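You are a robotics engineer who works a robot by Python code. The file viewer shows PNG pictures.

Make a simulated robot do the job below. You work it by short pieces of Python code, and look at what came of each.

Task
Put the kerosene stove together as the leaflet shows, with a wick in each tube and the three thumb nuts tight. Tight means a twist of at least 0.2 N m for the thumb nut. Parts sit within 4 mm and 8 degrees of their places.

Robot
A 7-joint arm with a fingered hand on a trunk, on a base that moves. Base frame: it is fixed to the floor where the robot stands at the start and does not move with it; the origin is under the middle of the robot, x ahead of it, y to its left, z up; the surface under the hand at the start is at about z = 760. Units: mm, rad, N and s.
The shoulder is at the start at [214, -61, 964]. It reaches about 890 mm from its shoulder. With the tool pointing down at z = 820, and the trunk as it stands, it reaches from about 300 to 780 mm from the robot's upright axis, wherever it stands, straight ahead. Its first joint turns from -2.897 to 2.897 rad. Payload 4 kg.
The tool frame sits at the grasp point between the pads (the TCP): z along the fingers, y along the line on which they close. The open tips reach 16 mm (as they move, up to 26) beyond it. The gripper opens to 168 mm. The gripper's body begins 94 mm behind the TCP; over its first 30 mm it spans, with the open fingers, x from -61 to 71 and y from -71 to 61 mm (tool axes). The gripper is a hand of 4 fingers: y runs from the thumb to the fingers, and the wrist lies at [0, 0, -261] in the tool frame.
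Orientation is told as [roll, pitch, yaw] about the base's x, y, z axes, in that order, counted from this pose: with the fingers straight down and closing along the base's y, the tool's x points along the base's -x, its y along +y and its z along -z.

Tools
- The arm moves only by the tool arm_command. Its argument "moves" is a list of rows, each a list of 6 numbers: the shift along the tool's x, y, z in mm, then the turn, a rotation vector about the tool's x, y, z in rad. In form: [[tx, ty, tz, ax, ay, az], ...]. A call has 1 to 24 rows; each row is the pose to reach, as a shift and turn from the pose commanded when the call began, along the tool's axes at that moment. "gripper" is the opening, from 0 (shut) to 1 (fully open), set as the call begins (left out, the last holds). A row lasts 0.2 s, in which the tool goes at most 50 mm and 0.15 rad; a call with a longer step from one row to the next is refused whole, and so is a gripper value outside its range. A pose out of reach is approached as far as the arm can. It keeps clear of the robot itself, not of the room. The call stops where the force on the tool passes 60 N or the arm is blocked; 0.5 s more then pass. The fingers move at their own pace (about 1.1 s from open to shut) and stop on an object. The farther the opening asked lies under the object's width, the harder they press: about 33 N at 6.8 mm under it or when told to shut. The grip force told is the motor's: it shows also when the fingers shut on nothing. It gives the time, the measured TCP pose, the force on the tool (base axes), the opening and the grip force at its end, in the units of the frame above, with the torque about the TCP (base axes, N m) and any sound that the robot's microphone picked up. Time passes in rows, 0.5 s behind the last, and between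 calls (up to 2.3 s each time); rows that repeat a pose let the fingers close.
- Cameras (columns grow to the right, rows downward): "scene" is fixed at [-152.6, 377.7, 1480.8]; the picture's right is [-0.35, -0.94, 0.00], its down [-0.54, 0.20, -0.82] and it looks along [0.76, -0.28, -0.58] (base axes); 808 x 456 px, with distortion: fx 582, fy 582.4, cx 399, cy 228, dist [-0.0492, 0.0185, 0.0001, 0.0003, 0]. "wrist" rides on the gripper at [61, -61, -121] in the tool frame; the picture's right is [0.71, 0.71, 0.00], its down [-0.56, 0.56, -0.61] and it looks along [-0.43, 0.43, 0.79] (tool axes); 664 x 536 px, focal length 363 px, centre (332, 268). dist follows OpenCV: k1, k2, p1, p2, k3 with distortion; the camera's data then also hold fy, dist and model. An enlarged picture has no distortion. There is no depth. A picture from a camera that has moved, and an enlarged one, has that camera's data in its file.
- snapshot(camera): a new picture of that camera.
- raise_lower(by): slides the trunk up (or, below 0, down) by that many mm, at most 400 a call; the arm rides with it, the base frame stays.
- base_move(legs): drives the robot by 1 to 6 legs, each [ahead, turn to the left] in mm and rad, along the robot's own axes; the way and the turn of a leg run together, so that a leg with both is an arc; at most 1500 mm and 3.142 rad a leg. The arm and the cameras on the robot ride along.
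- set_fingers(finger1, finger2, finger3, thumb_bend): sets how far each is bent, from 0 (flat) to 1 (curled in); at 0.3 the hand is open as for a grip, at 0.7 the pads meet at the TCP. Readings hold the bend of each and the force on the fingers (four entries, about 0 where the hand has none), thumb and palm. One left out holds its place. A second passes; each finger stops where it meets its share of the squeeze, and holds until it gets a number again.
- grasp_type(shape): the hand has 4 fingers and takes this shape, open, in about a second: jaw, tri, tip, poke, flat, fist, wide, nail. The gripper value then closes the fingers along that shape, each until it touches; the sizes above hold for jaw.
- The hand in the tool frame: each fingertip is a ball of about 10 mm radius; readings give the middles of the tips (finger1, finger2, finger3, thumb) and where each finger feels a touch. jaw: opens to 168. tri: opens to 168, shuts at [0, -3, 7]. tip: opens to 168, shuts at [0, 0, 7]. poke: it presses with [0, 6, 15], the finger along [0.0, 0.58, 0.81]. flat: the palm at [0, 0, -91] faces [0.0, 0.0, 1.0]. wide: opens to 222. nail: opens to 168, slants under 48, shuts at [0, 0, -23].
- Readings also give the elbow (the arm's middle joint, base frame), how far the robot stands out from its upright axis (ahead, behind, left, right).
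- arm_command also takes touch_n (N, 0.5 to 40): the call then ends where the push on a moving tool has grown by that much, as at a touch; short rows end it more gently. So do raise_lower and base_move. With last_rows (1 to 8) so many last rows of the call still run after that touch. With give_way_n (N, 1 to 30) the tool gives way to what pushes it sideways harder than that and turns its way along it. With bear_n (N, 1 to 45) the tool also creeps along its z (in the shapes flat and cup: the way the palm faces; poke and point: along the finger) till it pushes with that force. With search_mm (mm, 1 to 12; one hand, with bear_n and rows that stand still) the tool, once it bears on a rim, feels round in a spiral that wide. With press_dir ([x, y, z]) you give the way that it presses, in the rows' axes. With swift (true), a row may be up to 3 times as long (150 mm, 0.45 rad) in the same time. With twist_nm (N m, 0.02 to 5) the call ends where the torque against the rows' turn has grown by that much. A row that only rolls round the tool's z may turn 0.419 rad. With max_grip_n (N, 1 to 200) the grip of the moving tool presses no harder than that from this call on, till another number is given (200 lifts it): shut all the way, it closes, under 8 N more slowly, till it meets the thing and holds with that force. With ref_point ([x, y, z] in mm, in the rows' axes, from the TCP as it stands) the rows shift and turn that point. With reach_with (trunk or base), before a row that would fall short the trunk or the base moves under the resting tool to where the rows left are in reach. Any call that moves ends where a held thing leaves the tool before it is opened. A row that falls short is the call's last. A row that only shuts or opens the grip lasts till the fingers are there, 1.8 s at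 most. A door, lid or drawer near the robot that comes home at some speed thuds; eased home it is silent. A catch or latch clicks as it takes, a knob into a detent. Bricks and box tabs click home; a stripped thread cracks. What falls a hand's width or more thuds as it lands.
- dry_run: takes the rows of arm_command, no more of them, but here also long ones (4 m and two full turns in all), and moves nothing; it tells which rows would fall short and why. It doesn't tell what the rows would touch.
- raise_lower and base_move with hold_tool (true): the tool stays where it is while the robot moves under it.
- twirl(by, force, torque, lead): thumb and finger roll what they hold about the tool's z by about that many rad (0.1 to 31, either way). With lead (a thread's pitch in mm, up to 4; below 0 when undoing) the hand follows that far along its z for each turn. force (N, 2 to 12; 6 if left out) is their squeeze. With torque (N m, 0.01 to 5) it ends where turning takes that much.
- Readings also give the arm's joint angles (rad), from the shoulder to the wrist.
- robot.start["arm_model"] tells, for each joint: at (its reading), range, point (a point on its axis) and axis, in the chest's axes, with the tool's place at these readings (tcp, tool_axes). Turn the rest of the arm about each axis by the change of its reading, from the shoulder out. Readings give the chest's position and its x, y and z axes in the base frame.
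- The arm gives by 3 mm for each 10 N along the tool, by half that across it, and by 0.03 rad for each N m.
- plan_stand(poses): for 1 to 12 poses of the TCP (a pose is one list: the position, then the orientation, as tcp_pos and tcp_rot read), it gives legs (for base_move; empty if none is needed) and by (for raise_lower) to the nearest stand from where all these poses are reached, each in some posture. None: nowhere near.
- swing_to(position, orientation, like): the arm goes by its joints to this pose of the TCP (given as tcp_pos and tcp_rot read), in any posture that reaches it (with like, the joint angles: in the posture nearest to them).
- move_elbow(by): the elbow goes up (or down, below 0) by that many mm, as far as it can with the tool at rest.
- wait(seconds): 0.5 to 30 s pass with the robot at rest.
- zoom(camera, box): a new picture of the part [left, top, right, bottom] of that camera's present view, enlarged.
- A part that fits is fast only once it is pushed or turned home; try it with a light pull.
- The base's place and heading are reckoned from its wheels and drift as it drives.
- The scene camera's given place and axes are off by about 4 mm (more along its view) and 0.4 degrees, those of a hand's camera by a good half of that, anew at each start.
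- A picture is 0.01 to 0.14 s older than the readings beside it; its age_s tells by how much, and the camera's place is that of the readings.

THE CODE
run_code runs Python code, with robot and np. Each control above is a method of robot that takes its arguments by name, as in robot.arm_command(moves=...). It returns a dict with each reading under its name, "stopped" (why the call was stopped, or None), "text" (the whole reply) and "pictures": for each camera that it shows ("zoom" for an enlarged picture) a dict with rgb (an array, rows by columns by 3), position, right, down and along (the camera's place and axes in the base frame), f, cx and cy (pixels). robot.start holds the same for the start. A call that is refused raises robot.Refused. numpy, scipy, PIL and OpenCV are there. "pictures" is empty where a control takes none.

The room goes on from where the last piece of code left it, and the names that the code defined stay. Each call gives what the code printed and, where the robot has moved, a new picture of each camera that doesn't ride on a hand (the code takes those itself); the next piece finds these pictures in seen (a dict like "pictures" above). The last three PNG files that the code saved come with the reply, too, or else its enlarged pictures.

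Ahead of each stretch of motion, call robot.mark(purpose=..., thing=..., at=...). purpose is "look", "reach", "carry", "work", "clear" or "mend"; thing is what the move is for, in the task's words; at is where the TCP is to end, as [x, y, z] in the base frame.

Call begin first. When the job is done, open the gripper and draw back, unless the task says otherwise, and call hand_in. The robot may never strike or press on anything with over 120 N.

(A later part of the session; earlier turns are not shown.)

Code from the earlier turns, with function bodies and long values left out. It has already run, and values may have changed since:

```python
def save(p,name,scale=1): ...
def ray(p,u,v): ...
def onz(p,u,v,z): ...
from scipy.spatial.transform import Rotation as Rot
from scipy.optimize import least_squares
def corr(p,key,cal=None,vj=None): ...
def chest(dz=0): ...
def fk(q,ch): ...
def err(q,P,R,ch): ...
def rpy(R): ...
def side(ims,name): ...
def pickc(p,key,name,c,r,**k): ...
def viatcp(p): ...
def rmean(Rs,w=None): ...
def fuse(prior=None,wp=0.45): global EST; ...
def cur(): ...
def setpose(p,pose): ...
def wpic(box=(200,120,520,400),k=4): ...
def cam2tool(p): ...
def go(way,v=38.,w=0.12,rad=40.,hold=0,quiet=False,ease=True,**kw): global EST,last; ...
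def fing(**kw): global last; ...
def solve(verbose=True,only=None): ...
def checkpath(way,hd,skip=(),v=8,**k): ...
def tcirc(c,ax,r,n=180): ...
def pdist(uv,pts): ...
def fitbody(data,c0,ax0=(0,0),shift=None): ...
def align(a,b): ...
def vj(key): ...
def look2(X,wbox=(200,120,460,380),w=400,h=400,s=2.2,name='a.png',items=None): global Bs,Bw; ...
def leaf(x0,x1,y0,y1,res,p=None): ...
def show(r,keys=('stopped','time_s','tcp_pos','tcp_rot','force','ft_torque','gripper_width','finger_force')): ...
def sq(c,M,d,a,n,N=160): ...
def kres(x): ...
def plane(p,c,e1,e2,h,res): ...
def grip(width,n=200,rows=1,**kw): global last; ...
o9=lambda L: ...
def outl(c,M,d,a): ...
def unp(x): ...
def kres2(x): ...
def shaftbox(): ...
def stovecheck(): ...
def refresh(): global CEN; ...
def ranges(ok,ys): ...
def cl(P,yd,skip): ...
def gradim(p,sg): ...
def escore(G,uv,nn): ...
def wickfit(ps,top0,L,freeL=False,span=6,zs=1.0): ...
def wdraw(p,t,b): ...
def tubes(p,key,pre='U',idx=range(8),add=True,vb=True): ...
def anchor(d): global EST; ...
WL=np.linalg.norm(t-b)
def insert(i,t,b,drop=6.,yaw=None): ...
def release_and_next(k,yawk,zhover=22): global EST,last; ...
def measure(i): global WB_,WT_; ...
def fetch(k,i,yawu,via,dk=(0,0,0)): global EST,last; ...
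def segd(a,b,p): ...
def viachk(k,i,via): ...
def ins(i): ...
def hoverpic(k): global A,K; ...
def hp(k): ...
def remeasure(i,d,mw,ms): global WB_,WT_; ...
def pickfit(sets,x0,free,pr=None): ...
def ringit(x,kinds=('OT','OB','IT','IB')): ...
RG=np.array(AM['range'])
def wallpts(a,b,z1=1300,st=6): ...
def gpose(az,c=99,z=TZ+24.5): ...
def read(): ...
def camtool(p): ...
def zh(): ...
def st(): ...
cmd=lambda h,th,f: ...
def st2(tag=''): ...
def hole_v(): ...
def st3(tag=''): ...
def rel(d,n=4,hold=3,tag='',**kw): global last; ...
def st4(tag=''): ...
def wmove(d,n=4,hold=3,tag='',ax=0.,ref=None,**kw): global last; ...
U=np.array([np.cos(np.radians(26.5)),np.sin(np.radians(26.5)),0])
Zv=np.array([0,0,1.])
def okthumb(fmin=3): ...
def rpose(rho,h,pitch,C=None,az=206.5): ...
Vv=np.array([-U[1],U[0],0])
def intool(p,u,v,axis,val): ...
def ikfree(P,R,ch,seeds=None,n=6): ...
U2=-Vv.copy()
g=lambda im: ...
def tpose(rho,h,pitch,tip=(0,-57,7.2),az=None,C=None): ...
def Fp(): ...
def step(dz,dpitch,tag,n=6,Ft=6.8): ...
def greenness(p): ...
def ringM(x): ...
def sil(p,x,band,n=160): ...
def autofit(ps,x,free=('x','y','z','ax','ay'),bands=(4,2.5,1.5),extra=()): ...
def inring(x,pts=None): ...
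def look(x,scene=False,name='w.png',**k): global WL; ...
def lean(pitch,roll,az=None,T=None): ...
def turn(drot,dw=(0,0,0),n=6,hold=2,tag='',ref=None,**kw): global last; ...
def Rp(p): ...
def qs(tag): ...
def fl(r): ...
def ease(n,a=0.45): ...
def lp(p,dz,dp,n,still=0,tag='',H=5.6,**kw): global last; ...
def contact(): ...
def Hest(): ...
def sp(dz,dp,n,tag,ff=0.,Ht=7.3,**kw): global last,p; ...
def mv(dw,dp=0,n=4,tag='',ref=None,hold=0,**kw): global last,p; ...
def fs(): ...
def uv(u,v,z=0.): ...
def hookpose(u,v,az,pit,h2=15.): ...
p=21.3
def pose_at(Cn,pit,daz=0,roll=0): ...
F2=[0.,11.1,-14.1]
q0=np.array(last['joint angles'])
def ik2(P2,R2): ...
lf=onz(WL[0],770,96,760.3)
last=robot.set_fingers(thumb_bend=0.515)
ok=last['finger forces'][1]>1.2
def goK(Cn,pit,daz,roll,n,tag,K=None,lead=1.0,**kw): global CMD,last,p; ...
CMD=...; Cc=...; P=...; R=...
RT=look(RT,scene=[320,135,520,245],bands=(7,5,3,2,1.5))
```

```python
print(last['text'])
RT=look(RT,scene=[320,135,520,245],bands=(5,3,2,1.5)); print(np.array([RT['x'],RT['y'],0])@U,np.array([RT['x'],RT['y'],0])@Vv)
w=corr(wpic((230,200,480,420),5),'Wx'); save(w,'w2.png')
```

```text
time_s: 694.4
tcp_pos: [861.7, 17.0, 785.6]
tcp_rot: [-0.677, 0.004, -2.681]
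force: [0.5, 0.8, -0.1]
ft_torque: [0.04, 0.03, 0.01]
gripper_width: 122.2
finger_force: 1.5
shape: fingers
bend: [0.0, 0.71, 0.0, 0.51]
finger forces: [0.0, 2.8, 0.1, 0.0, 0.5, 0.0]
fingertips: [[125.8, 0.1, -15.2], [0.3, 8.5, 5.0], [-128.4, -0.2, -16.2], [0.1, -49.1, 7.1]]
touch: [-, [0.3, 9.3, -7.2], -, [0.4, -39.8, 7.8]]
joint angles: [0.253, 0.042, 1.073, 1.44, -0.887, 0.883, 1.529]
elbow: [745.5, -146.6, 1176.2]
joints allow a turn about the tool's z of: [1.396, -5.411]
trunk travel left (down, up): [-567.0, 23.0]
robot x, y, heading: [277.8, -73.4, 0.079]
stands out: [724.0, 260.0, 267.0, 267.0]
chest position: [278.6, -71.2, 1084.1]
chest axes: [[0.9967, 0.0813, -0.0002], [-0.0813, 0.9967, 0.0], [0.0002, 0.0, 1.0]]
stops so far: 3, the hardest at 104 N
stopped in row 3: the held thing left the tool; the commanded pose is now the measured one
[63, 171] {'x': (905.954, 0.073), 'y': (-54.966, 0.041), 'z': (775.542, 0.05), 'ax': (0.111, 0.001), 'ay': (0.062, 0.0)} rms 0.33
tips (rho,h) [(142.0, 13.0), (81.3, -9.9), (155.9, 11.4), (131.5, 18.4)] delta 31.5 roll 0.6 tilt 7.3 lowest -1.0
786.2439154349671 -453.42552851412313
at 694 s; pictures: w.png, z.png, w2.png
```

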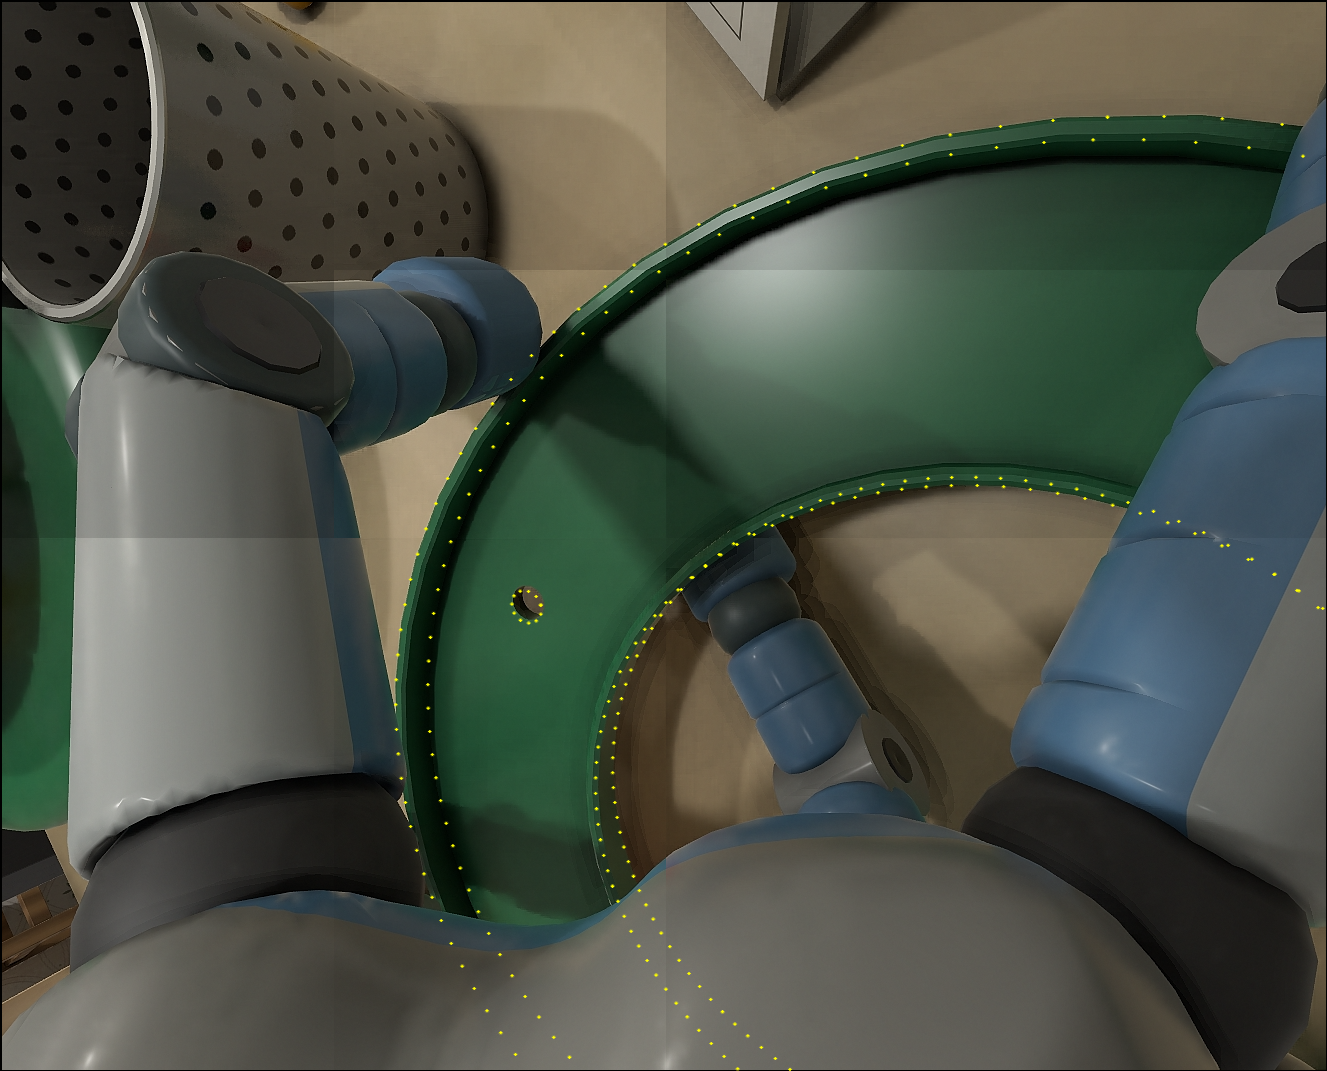

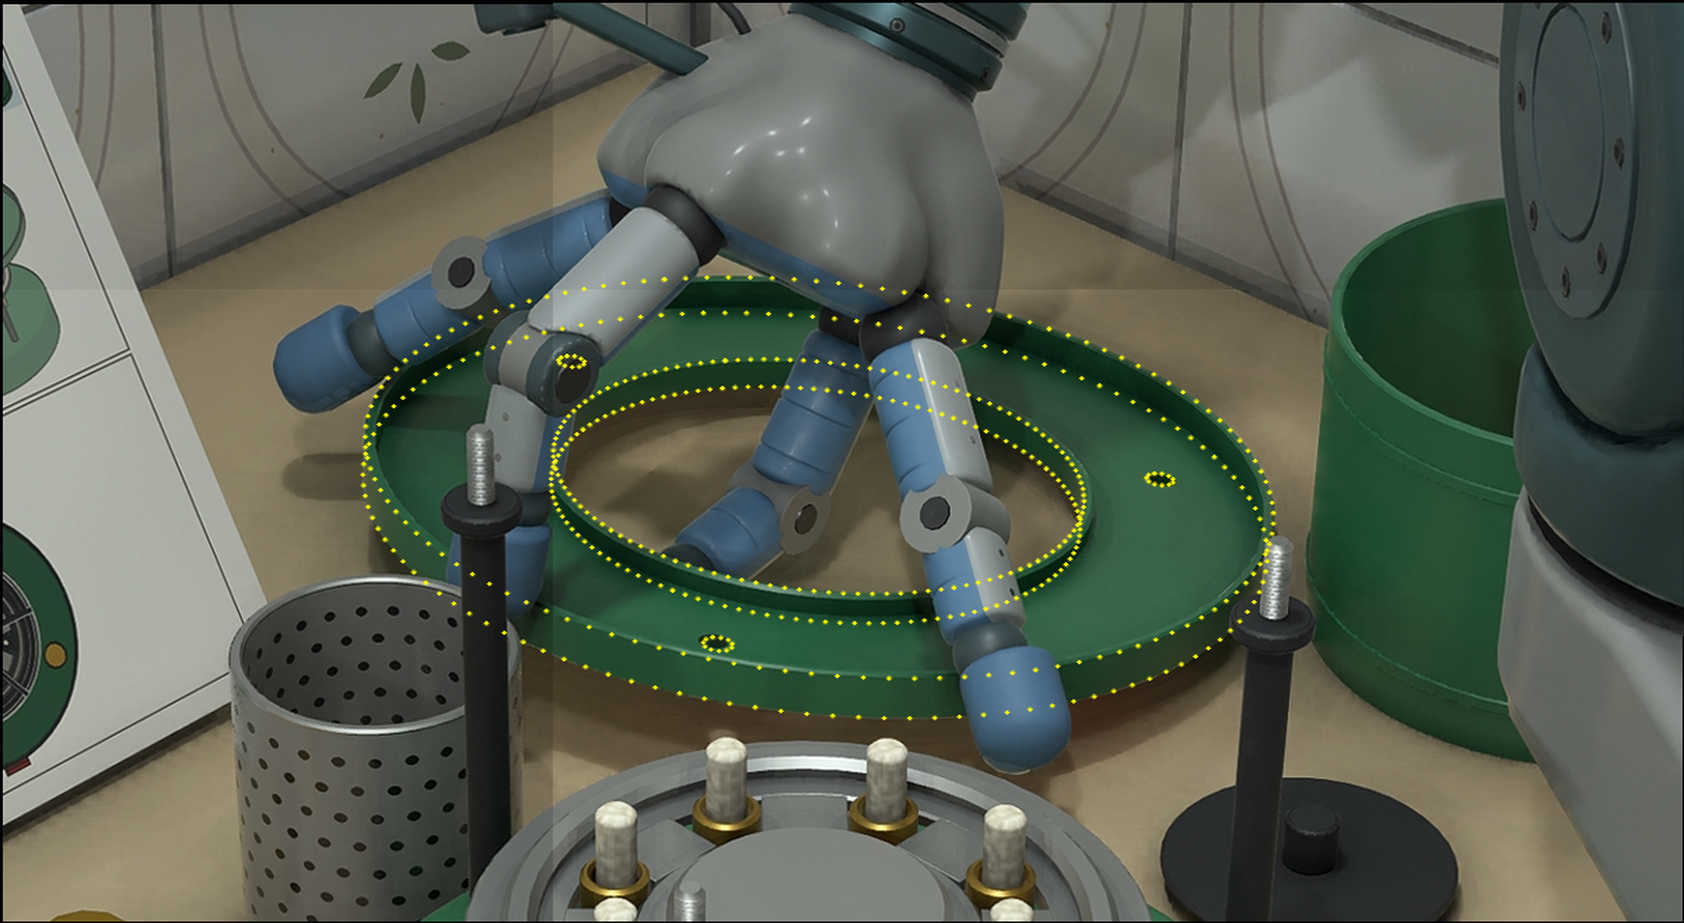

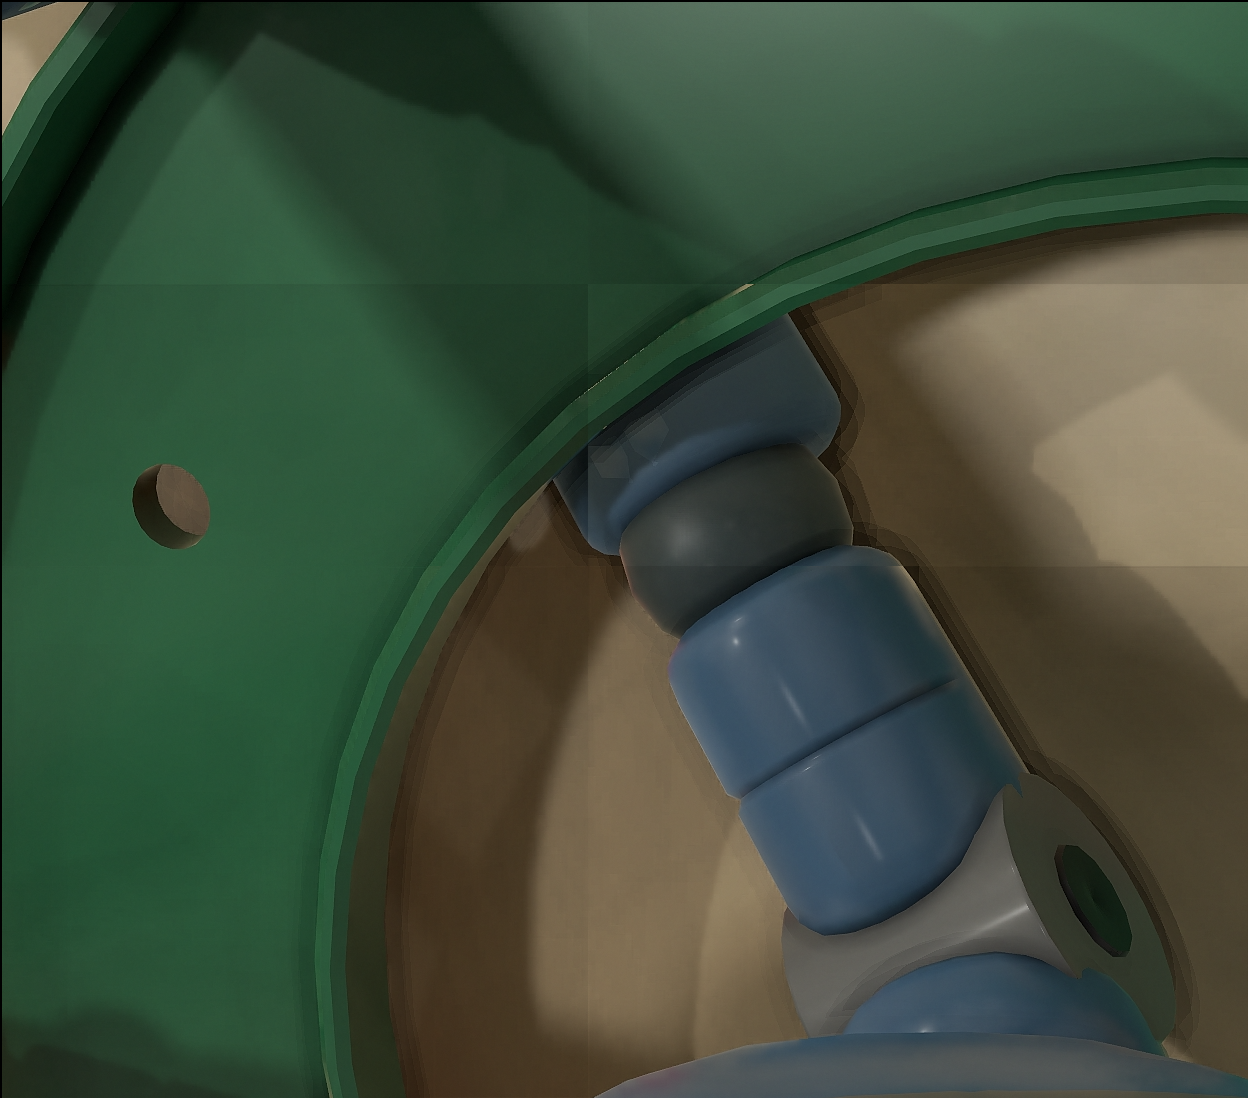

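```python
p=38.8
last=robot.set_fingers(thumb_bend=0.545); qs('thumb'); fs(); fuse(None)
RT=look(RT,scene=[320,135,520,245],bands=(6,4,3,2,1.5)); print(np.array([RT['x'],RT['y'],0])@U,np.array([RT['x'],RT['y'],0])@Vv)
```

```text
thumb 695.4 None Fp 0.3 Fz -0.1 ff [0.0, 5.9, 0.0, 0.0, 4.6, 0.0] bend [0.0, 0.68, 0.0, 0.55] 
    f2 [0.4, 13.7, 7.3] th [0.2, -38.1, 4.3] touch [None, [-0.6, 17.9, -11.4], None, [-0.3, -30.9, 6.0]] tcp [861.4, 17.2, 785.5] [-0.68, 0.004, -2.679]
    sides [125.8, 0.1, -15.2] [-128.4, -0.2, -16.2] motor 5.3
[71, 178] {'x': (909.504, 0.062), 'y': (-62.835, 0.044), 'z': (773.709, 0.047), 'ax': (0.092, 0.001), 'ay': (0.059, 0.001)} rms 0.37
tips (rho,h) [(146.6, 16.5), (87.4, -11.8), (160.8, 13.5), (129.3, 18.8)] delta 32.8 roll 0.9 tilt 6.3 lowest -0.6
785.9098106260509 -462.0520851388638
at 695 s; pictures: scene, w.png, z.png
```

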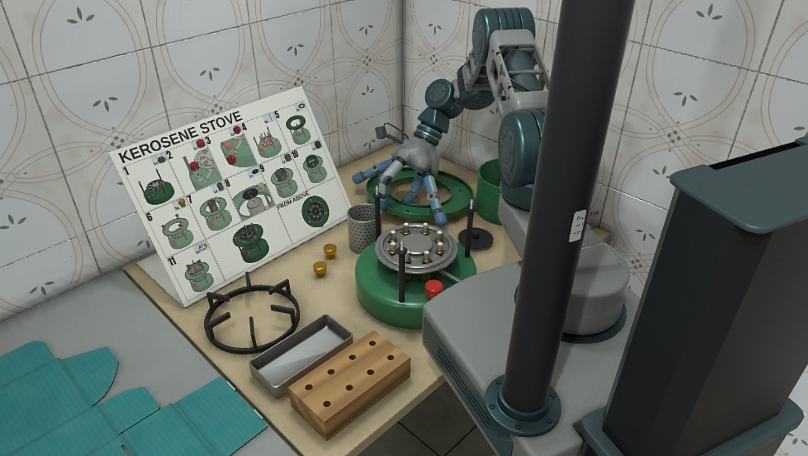

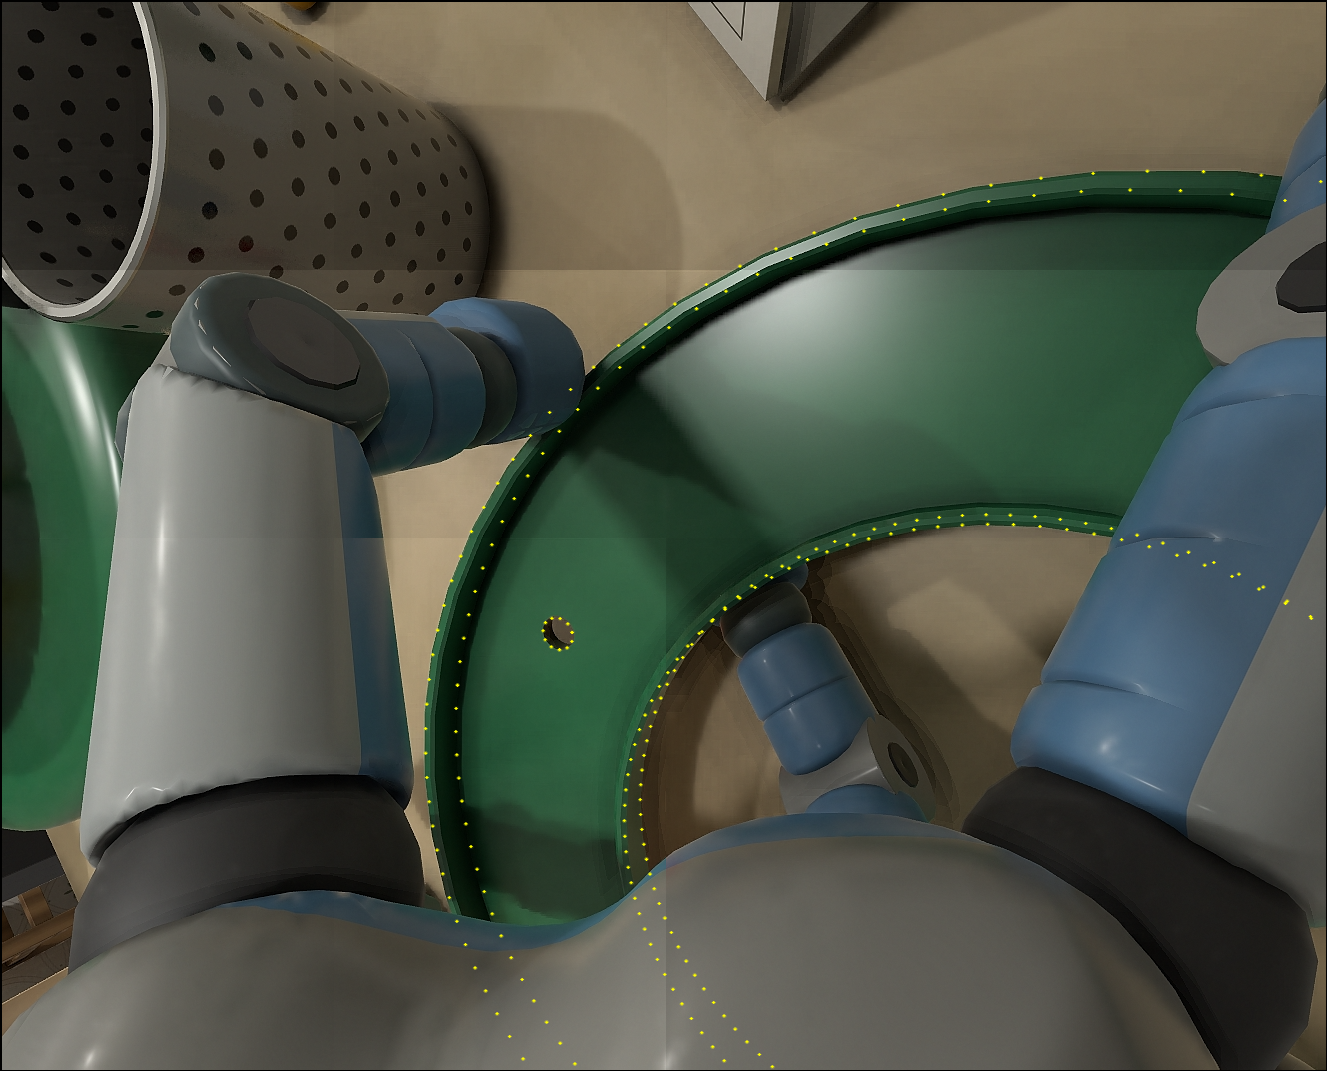

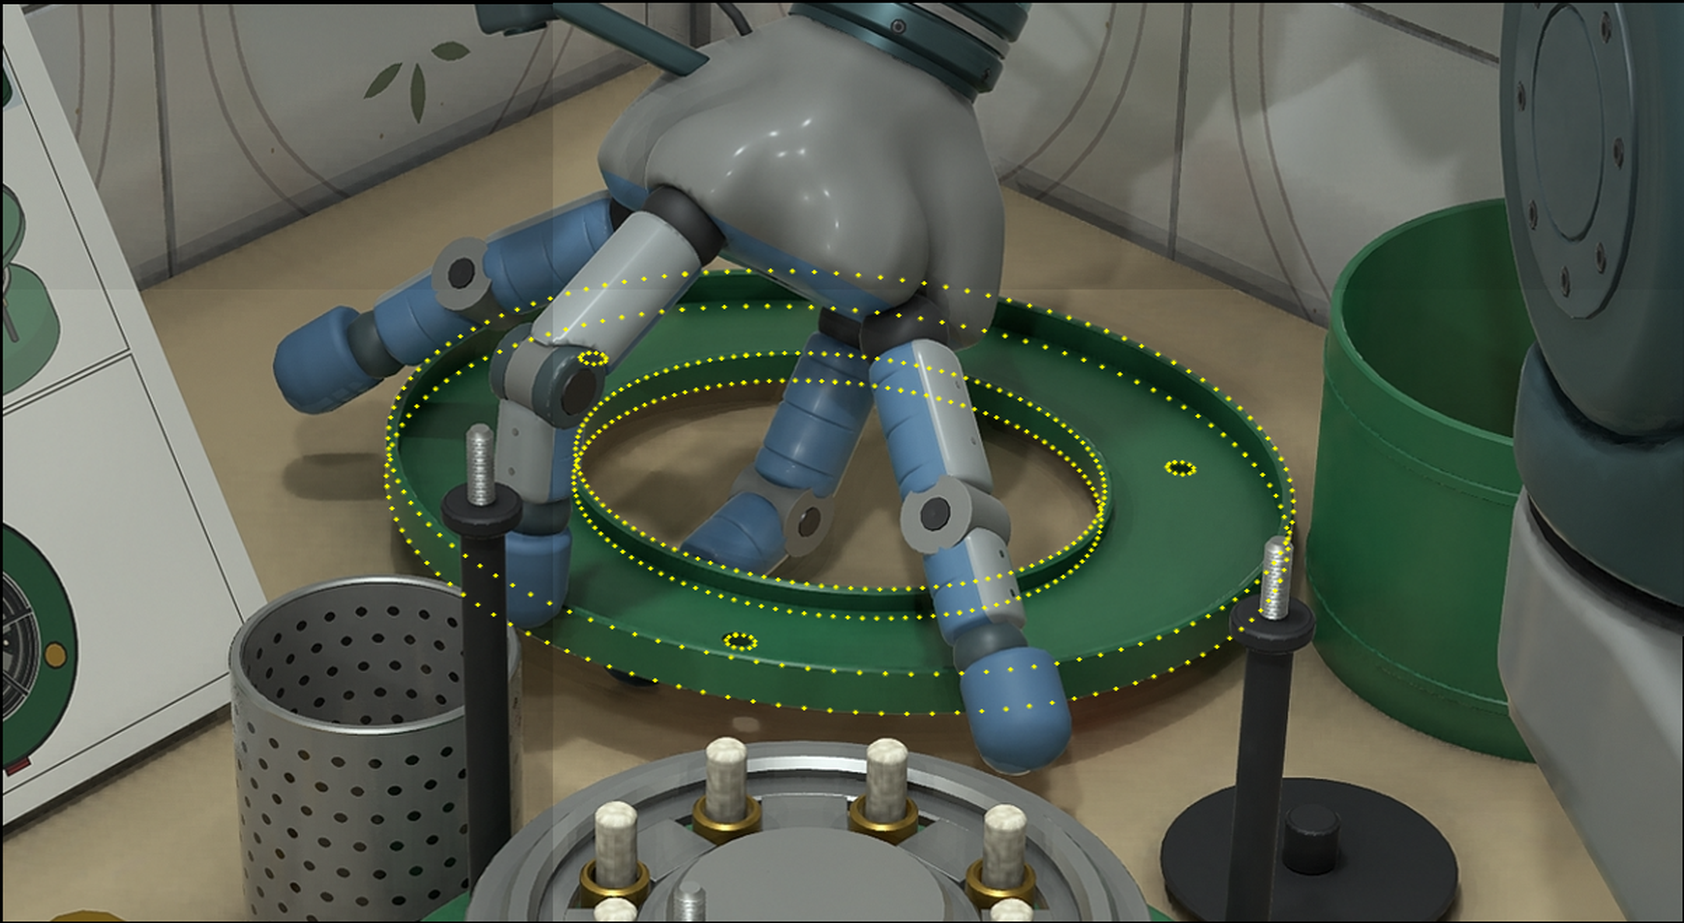

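```python
last=robot.set_fingers(finger1=0.06,finger3=0.095); qs('sides'); fs(); fuse(None)
RT=look(RT,scene=[320,135,520,245],bands=(5,3,2,1.5)); print(np.array([RT['x'],RT['y'],0])@U,np.array([RT['x'],RT['y'],0])@Vv)
```

```text
sides 696.7 None Fp 0.0 Fz -1.1 ff [0.2, 2.3, 0.0, 0.1, 1.7, 0.0] bend [0.06, 0.71, 0.09, 0.54] 
    f2 [0.5, 8.3, 4.3] th [0.1, -44.4, 5.1] touch [None, [0.0, 13.0, -12.9], None, [1.4, -37.3, 1.7]] tcp [861.5, 17.4, 785.6] [-0.677, 0.002, -2.678]
    sides [123.3, 0.0, -12.7] [-119.9, -0.7, -10.5] motor 1.7
[64, 164] {'x': (908.074, 0.072), 'y': (-60.075, 0.042), 'z': (777.346, 0.049), 'ax': (0.122, 0.001), 'ay': (0.069, 0.001)} rms 0.35
tips (rho,h) [(144.0, 7.7), (86.9, -12.4), (153.9, 3.7), (132.5, 13.9)] delta 30.8 roll 0.6 tilt 8.0 lowest -0.8
785.8614246085683 -458.9439779381051
at 697 s; pictures: scene, w.png, z.png
```

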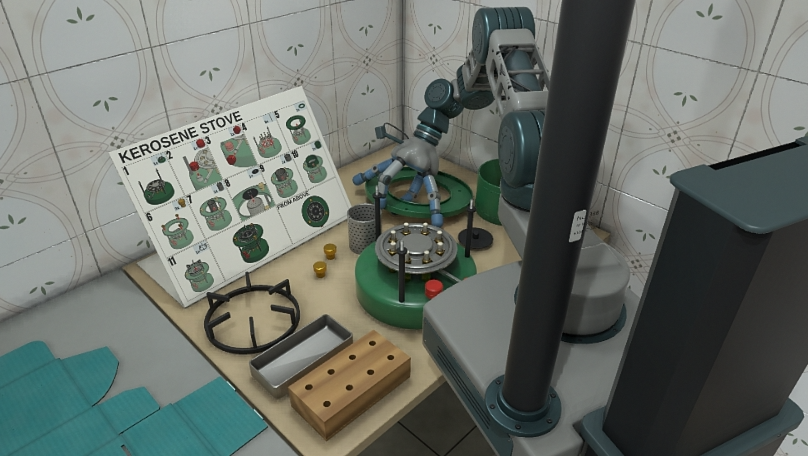

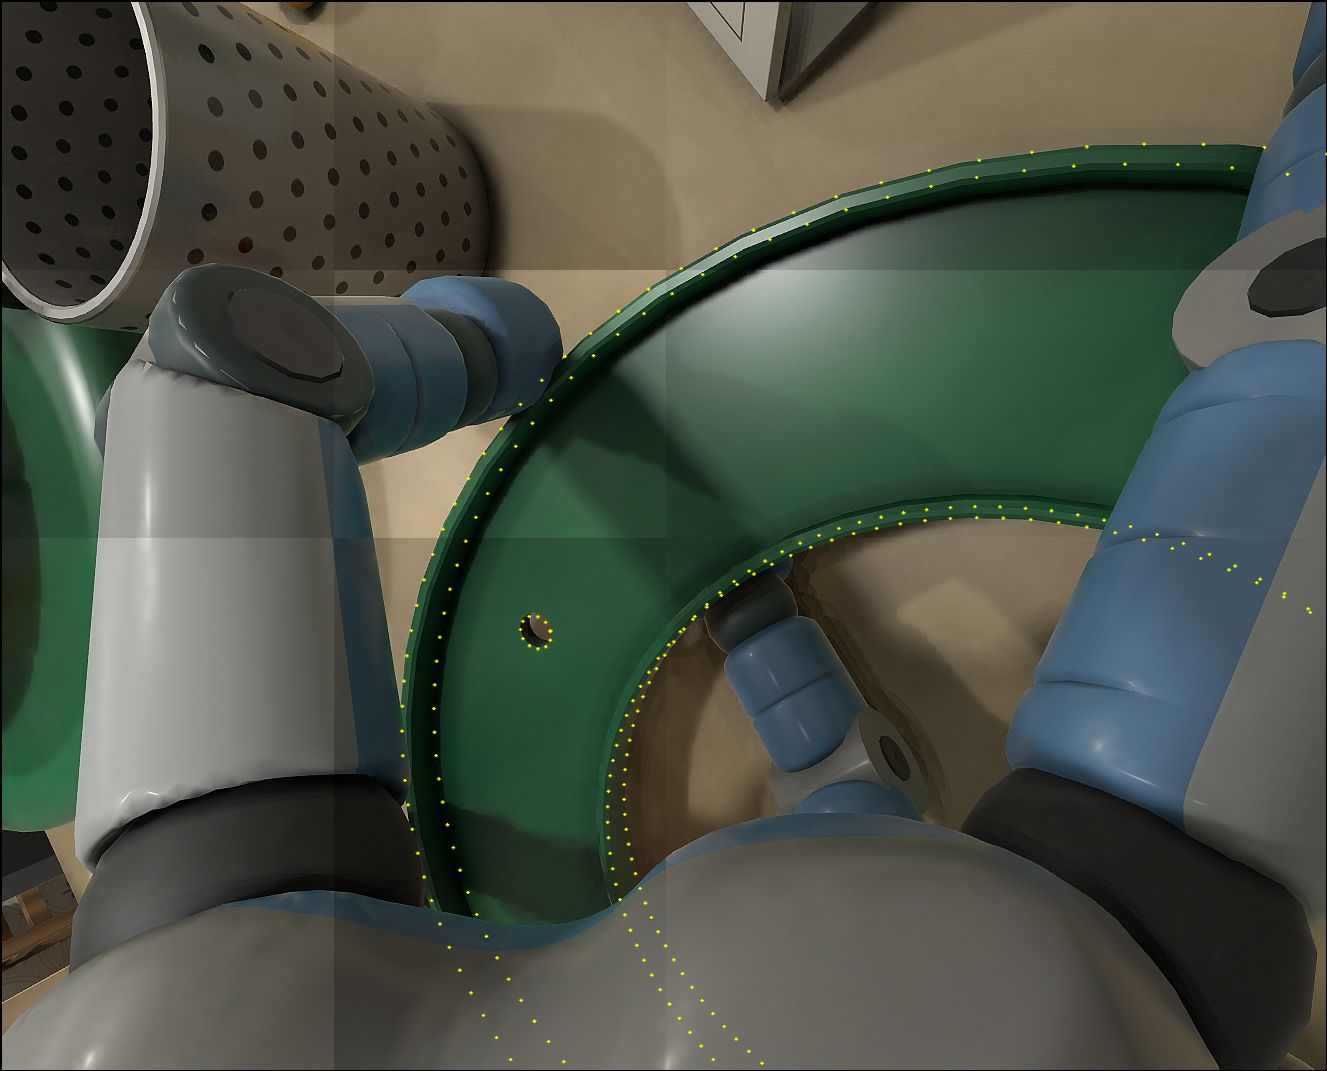

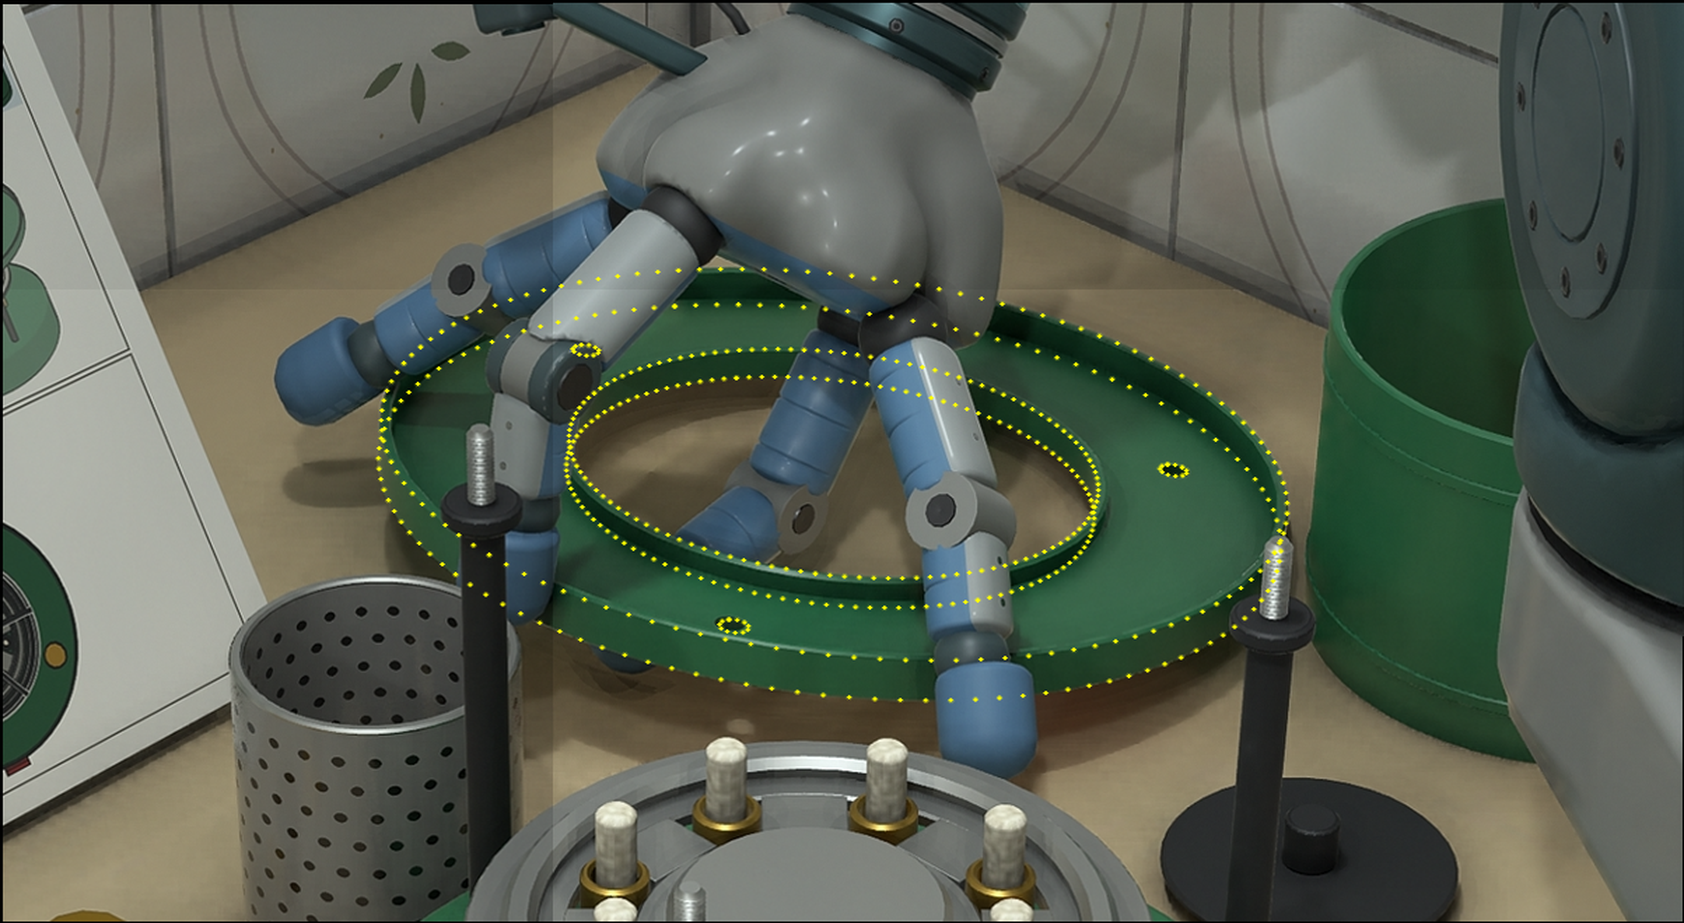

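```python
F2=[0.,13.0,-12.7]
P,R=cur(); CMD=(P,Rp(38.8)); Cc=P+Rp(38.8)@np.array(F2)
robot.mark(purpose='work',thing='top ring',at=fl(pose_at(Cc-4*U+7*Vv,45,0,0)[0]))
goK(Cc-4*U+7*Vv+0.5*Zv,45.0,0,0,8,'p4')
fuse(None)
RT['x'],RT['y']=(np.array([RT['x'],RT['y'],0])+6*Vv-2*U)[:2]
RT=look(RT,scene=[320,135,520,245],bands=(7,5,3,2,1.5)); print(np.array([RT['x'],RT['y'],0])@U,np.array([RT['x'],RT['y'],0])@Vv,cur()[0]@U,last['joint angles'])
```

```text
p4 698.9 None Fp 0.3 Fz -1.6 ff [0.2, 2.3, 0.0, 0.0, 0.0, 0.0] bend [0.06, 0.71, 0.09, 0.54] 
    f2 [0.5, 8.3, 4.3] th [-0.3, -43.0, 7.1] touch [None, [0.0, 14.6, -14.9], None, None] tcp [855.3, 21.3, 789.0] [-0.781, 0.005, -2.679]
    sides [123.5, 0.0, -11.7] [-119.9, -0.7, -10.5] motor 1.5
[66, 164] {'x': (903.189, 0.074), 'y': (-57.595, 0.047), 'z': (777.694, 0.049), 'ax': (0.121, 0.001), 'ay': (0.077, 0.001)} rms 0.42
tips (rho,h) [(144.4, 9.4), (89.7, -10.8), (155.1, 4.0), (132.6, 17.5)] delta 36.6 roll 1.1 tilt 8.2 lowest -0.9
782.5960112517744 -454.54498436971323 774.7889886683193 [0.255, 0.086, 1.169, 1.342, -1.056, 0.915, 1.628]
at 699 s; pictures: scene, w.png, z.png
```

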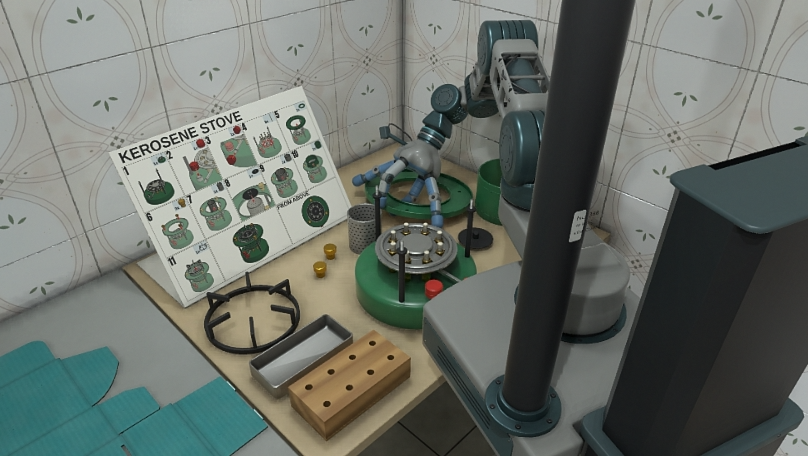

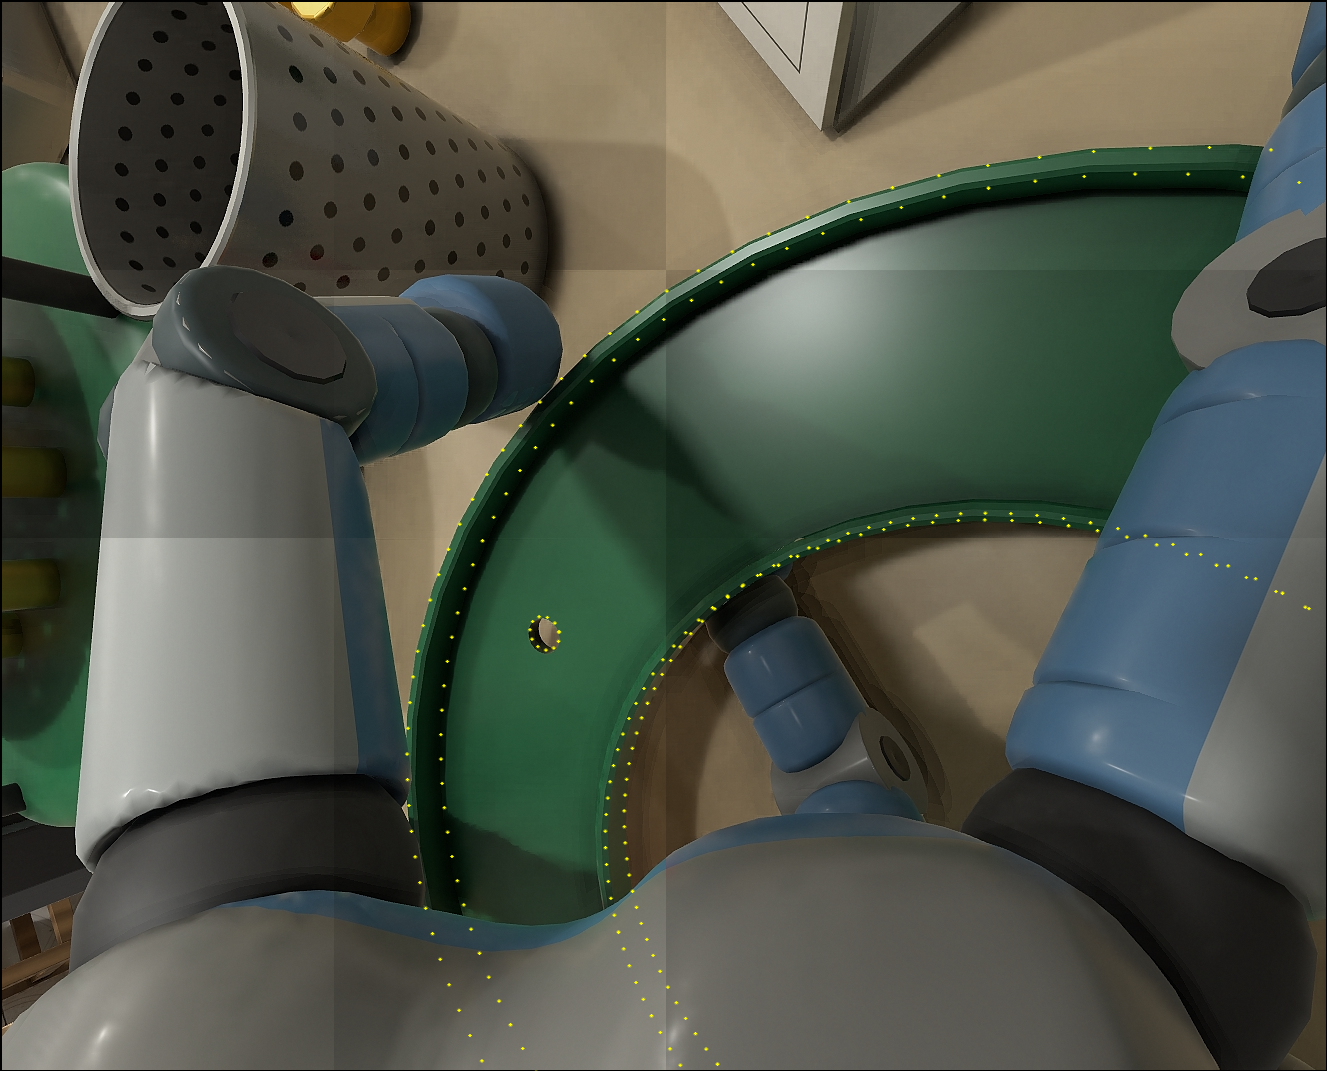

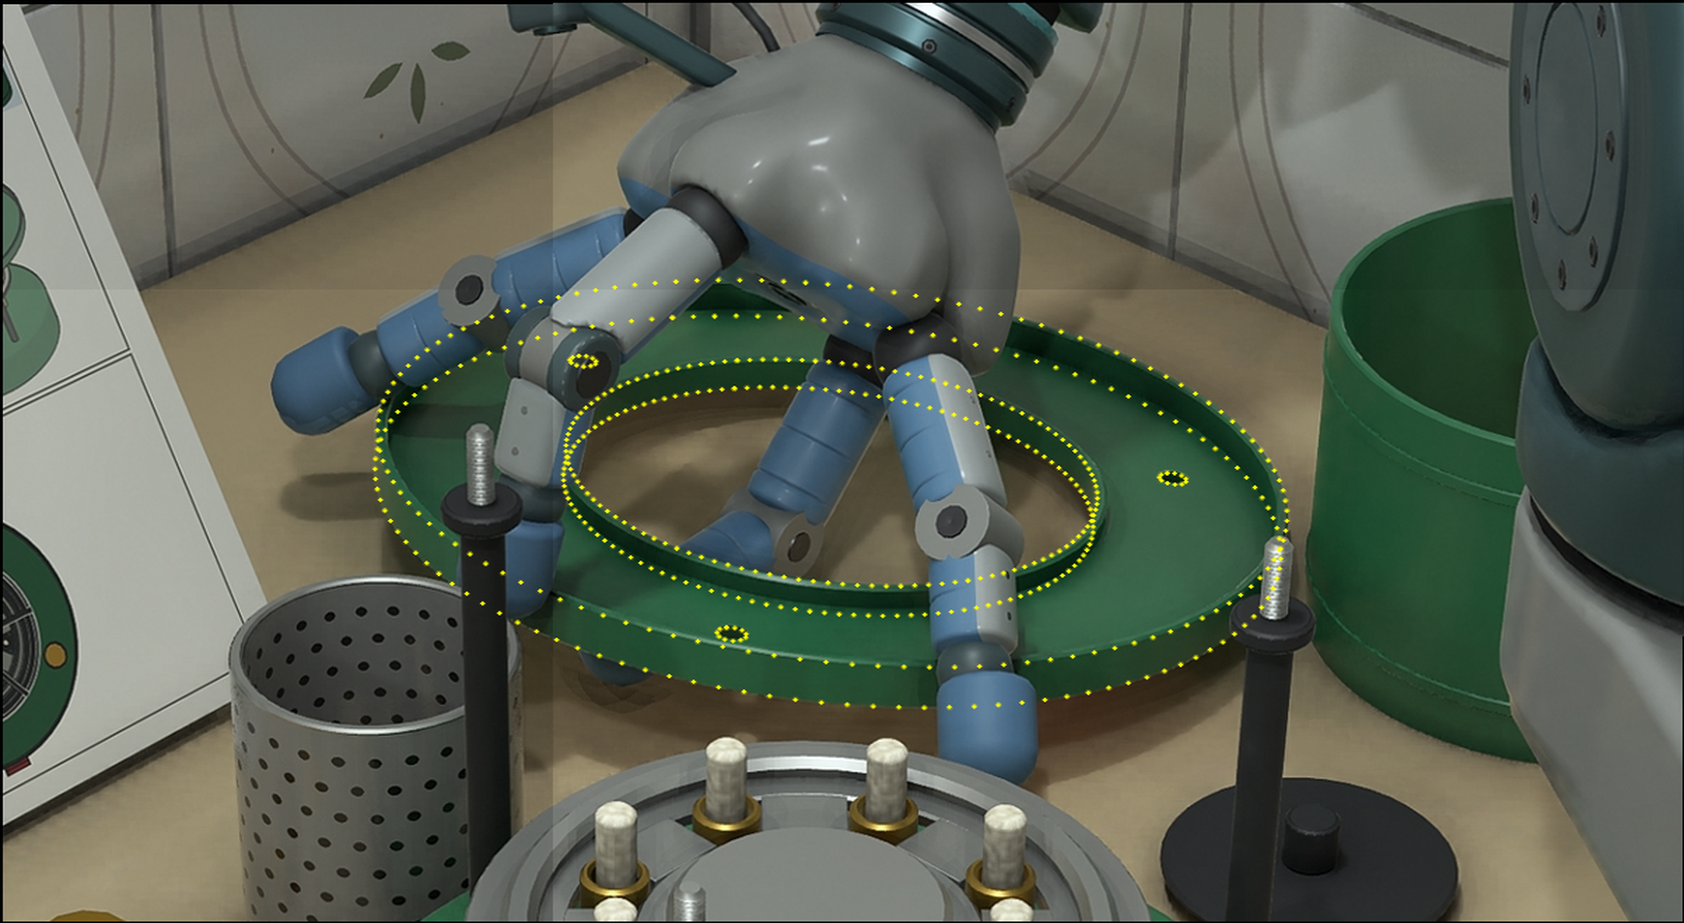

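```python
P,R=cur()
def onplane(pic,u,v,xt):
    o,d_=pic['position'],ray(pic,u,v); d_=d_[1] if isinstance(d_,tuple) else d_
    o=R.T@(np.array(o)-P); d_=R.T@np.array(d_); t=(xt-o[0])/d_[0]; return (o+t*d_).round(1)
print('knuckle',onplane(WL[0],894,757,10),onplane(WL[1],797/1.4,546/1.4,-10))
F2=[0.,14.6,-14.9]
CMD=(P,Rp(44.8)); Cc=P+Rp(44.8)@np.array(F2); print(Cc[2]-760.2)
Cn=Cc-4*U+4*Vv+3.5*Zv
q0=np.array(last['joint angles']); print(ik2(*pose_at(Cn,50.8,0,1.5)),ik2(*pose_at(Cn,53,0,1.5)))
robot.mark(purpose='work',thing='top ring',at=fl(pose_at(Cn,50.8,0,1.5)[0]))
goK(Cn,50.8,0,1.5,9,'p5')
fuse(None)
RT['x'],RT['y']=(np.array([RT['x'],RT['y'],0])+4*Vv-2*U)[:2]; RT['z']+=2
RT=look(RT,scene=[320,135,520,245],bands=(7,5,3,2,1.5)); print(np.array([RT['x'],RT['y'],0])@U,np.array([RT['x'],RT['y'],0])@Vv,cur()[0]@U,last['joint angles'])
```

```text
knuckle [ 10.   51.5 -36.9] [-10.   46.4 -39.2]
28.783182013190185
(np.float64(2.21123338316652e-07), array([ 0.49, -0.19,  1.32,  1.12, -1.29,  0.88,  1.86])) (np.float64(4.0591182748431345e-09), array([ 0.46, -0.13,  1.4 ,  1.01, -1.4 ,  0.9 ,  1.95]))
p5 701.3 None Fp 0.7 Fz 0.0 ff [0.0, 2.3, 0.3, 0.0, 0.0, 0.1] bend [0.06, 0.71, 0.09, 0.54] 
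    f2 [0.5, 7.1, 4.2] th [-0.3, -43.0, 7.1] touch [None, [0.6, 13.4, -14.8], [-97.0, 6.9, -30.6], None] tcp [850.6, 23.7, 794.4] [-0.889, 0.031, -2.678]
    sides [123.5, 0.0, -11.7] [-119.9, -0.7, -10.5] motor 2.1
[62, 158] {'x': (898.976, 0.077), 'y': (-53.858, 0.046), 'z': (780.176, 0.048), 'ax': (0.145, 0.001), 'ay': (0.078, 0.001)} rms 0.36
tips (rho,h) [(143.0, 12.3), (90.8, -8.7), (154.8, 3.1), (130.2, 22.2)] delta 41.4 roll 2.1 tilt 9.4 lowest -1.1
780.493062443168 -449.31989127266655 771.7451704645837 [0.265, 0.122, 1.283, 1.21, -1.262, 0.927, 1.751]
at 701 s; pictures: scene, w.png, z.png
```

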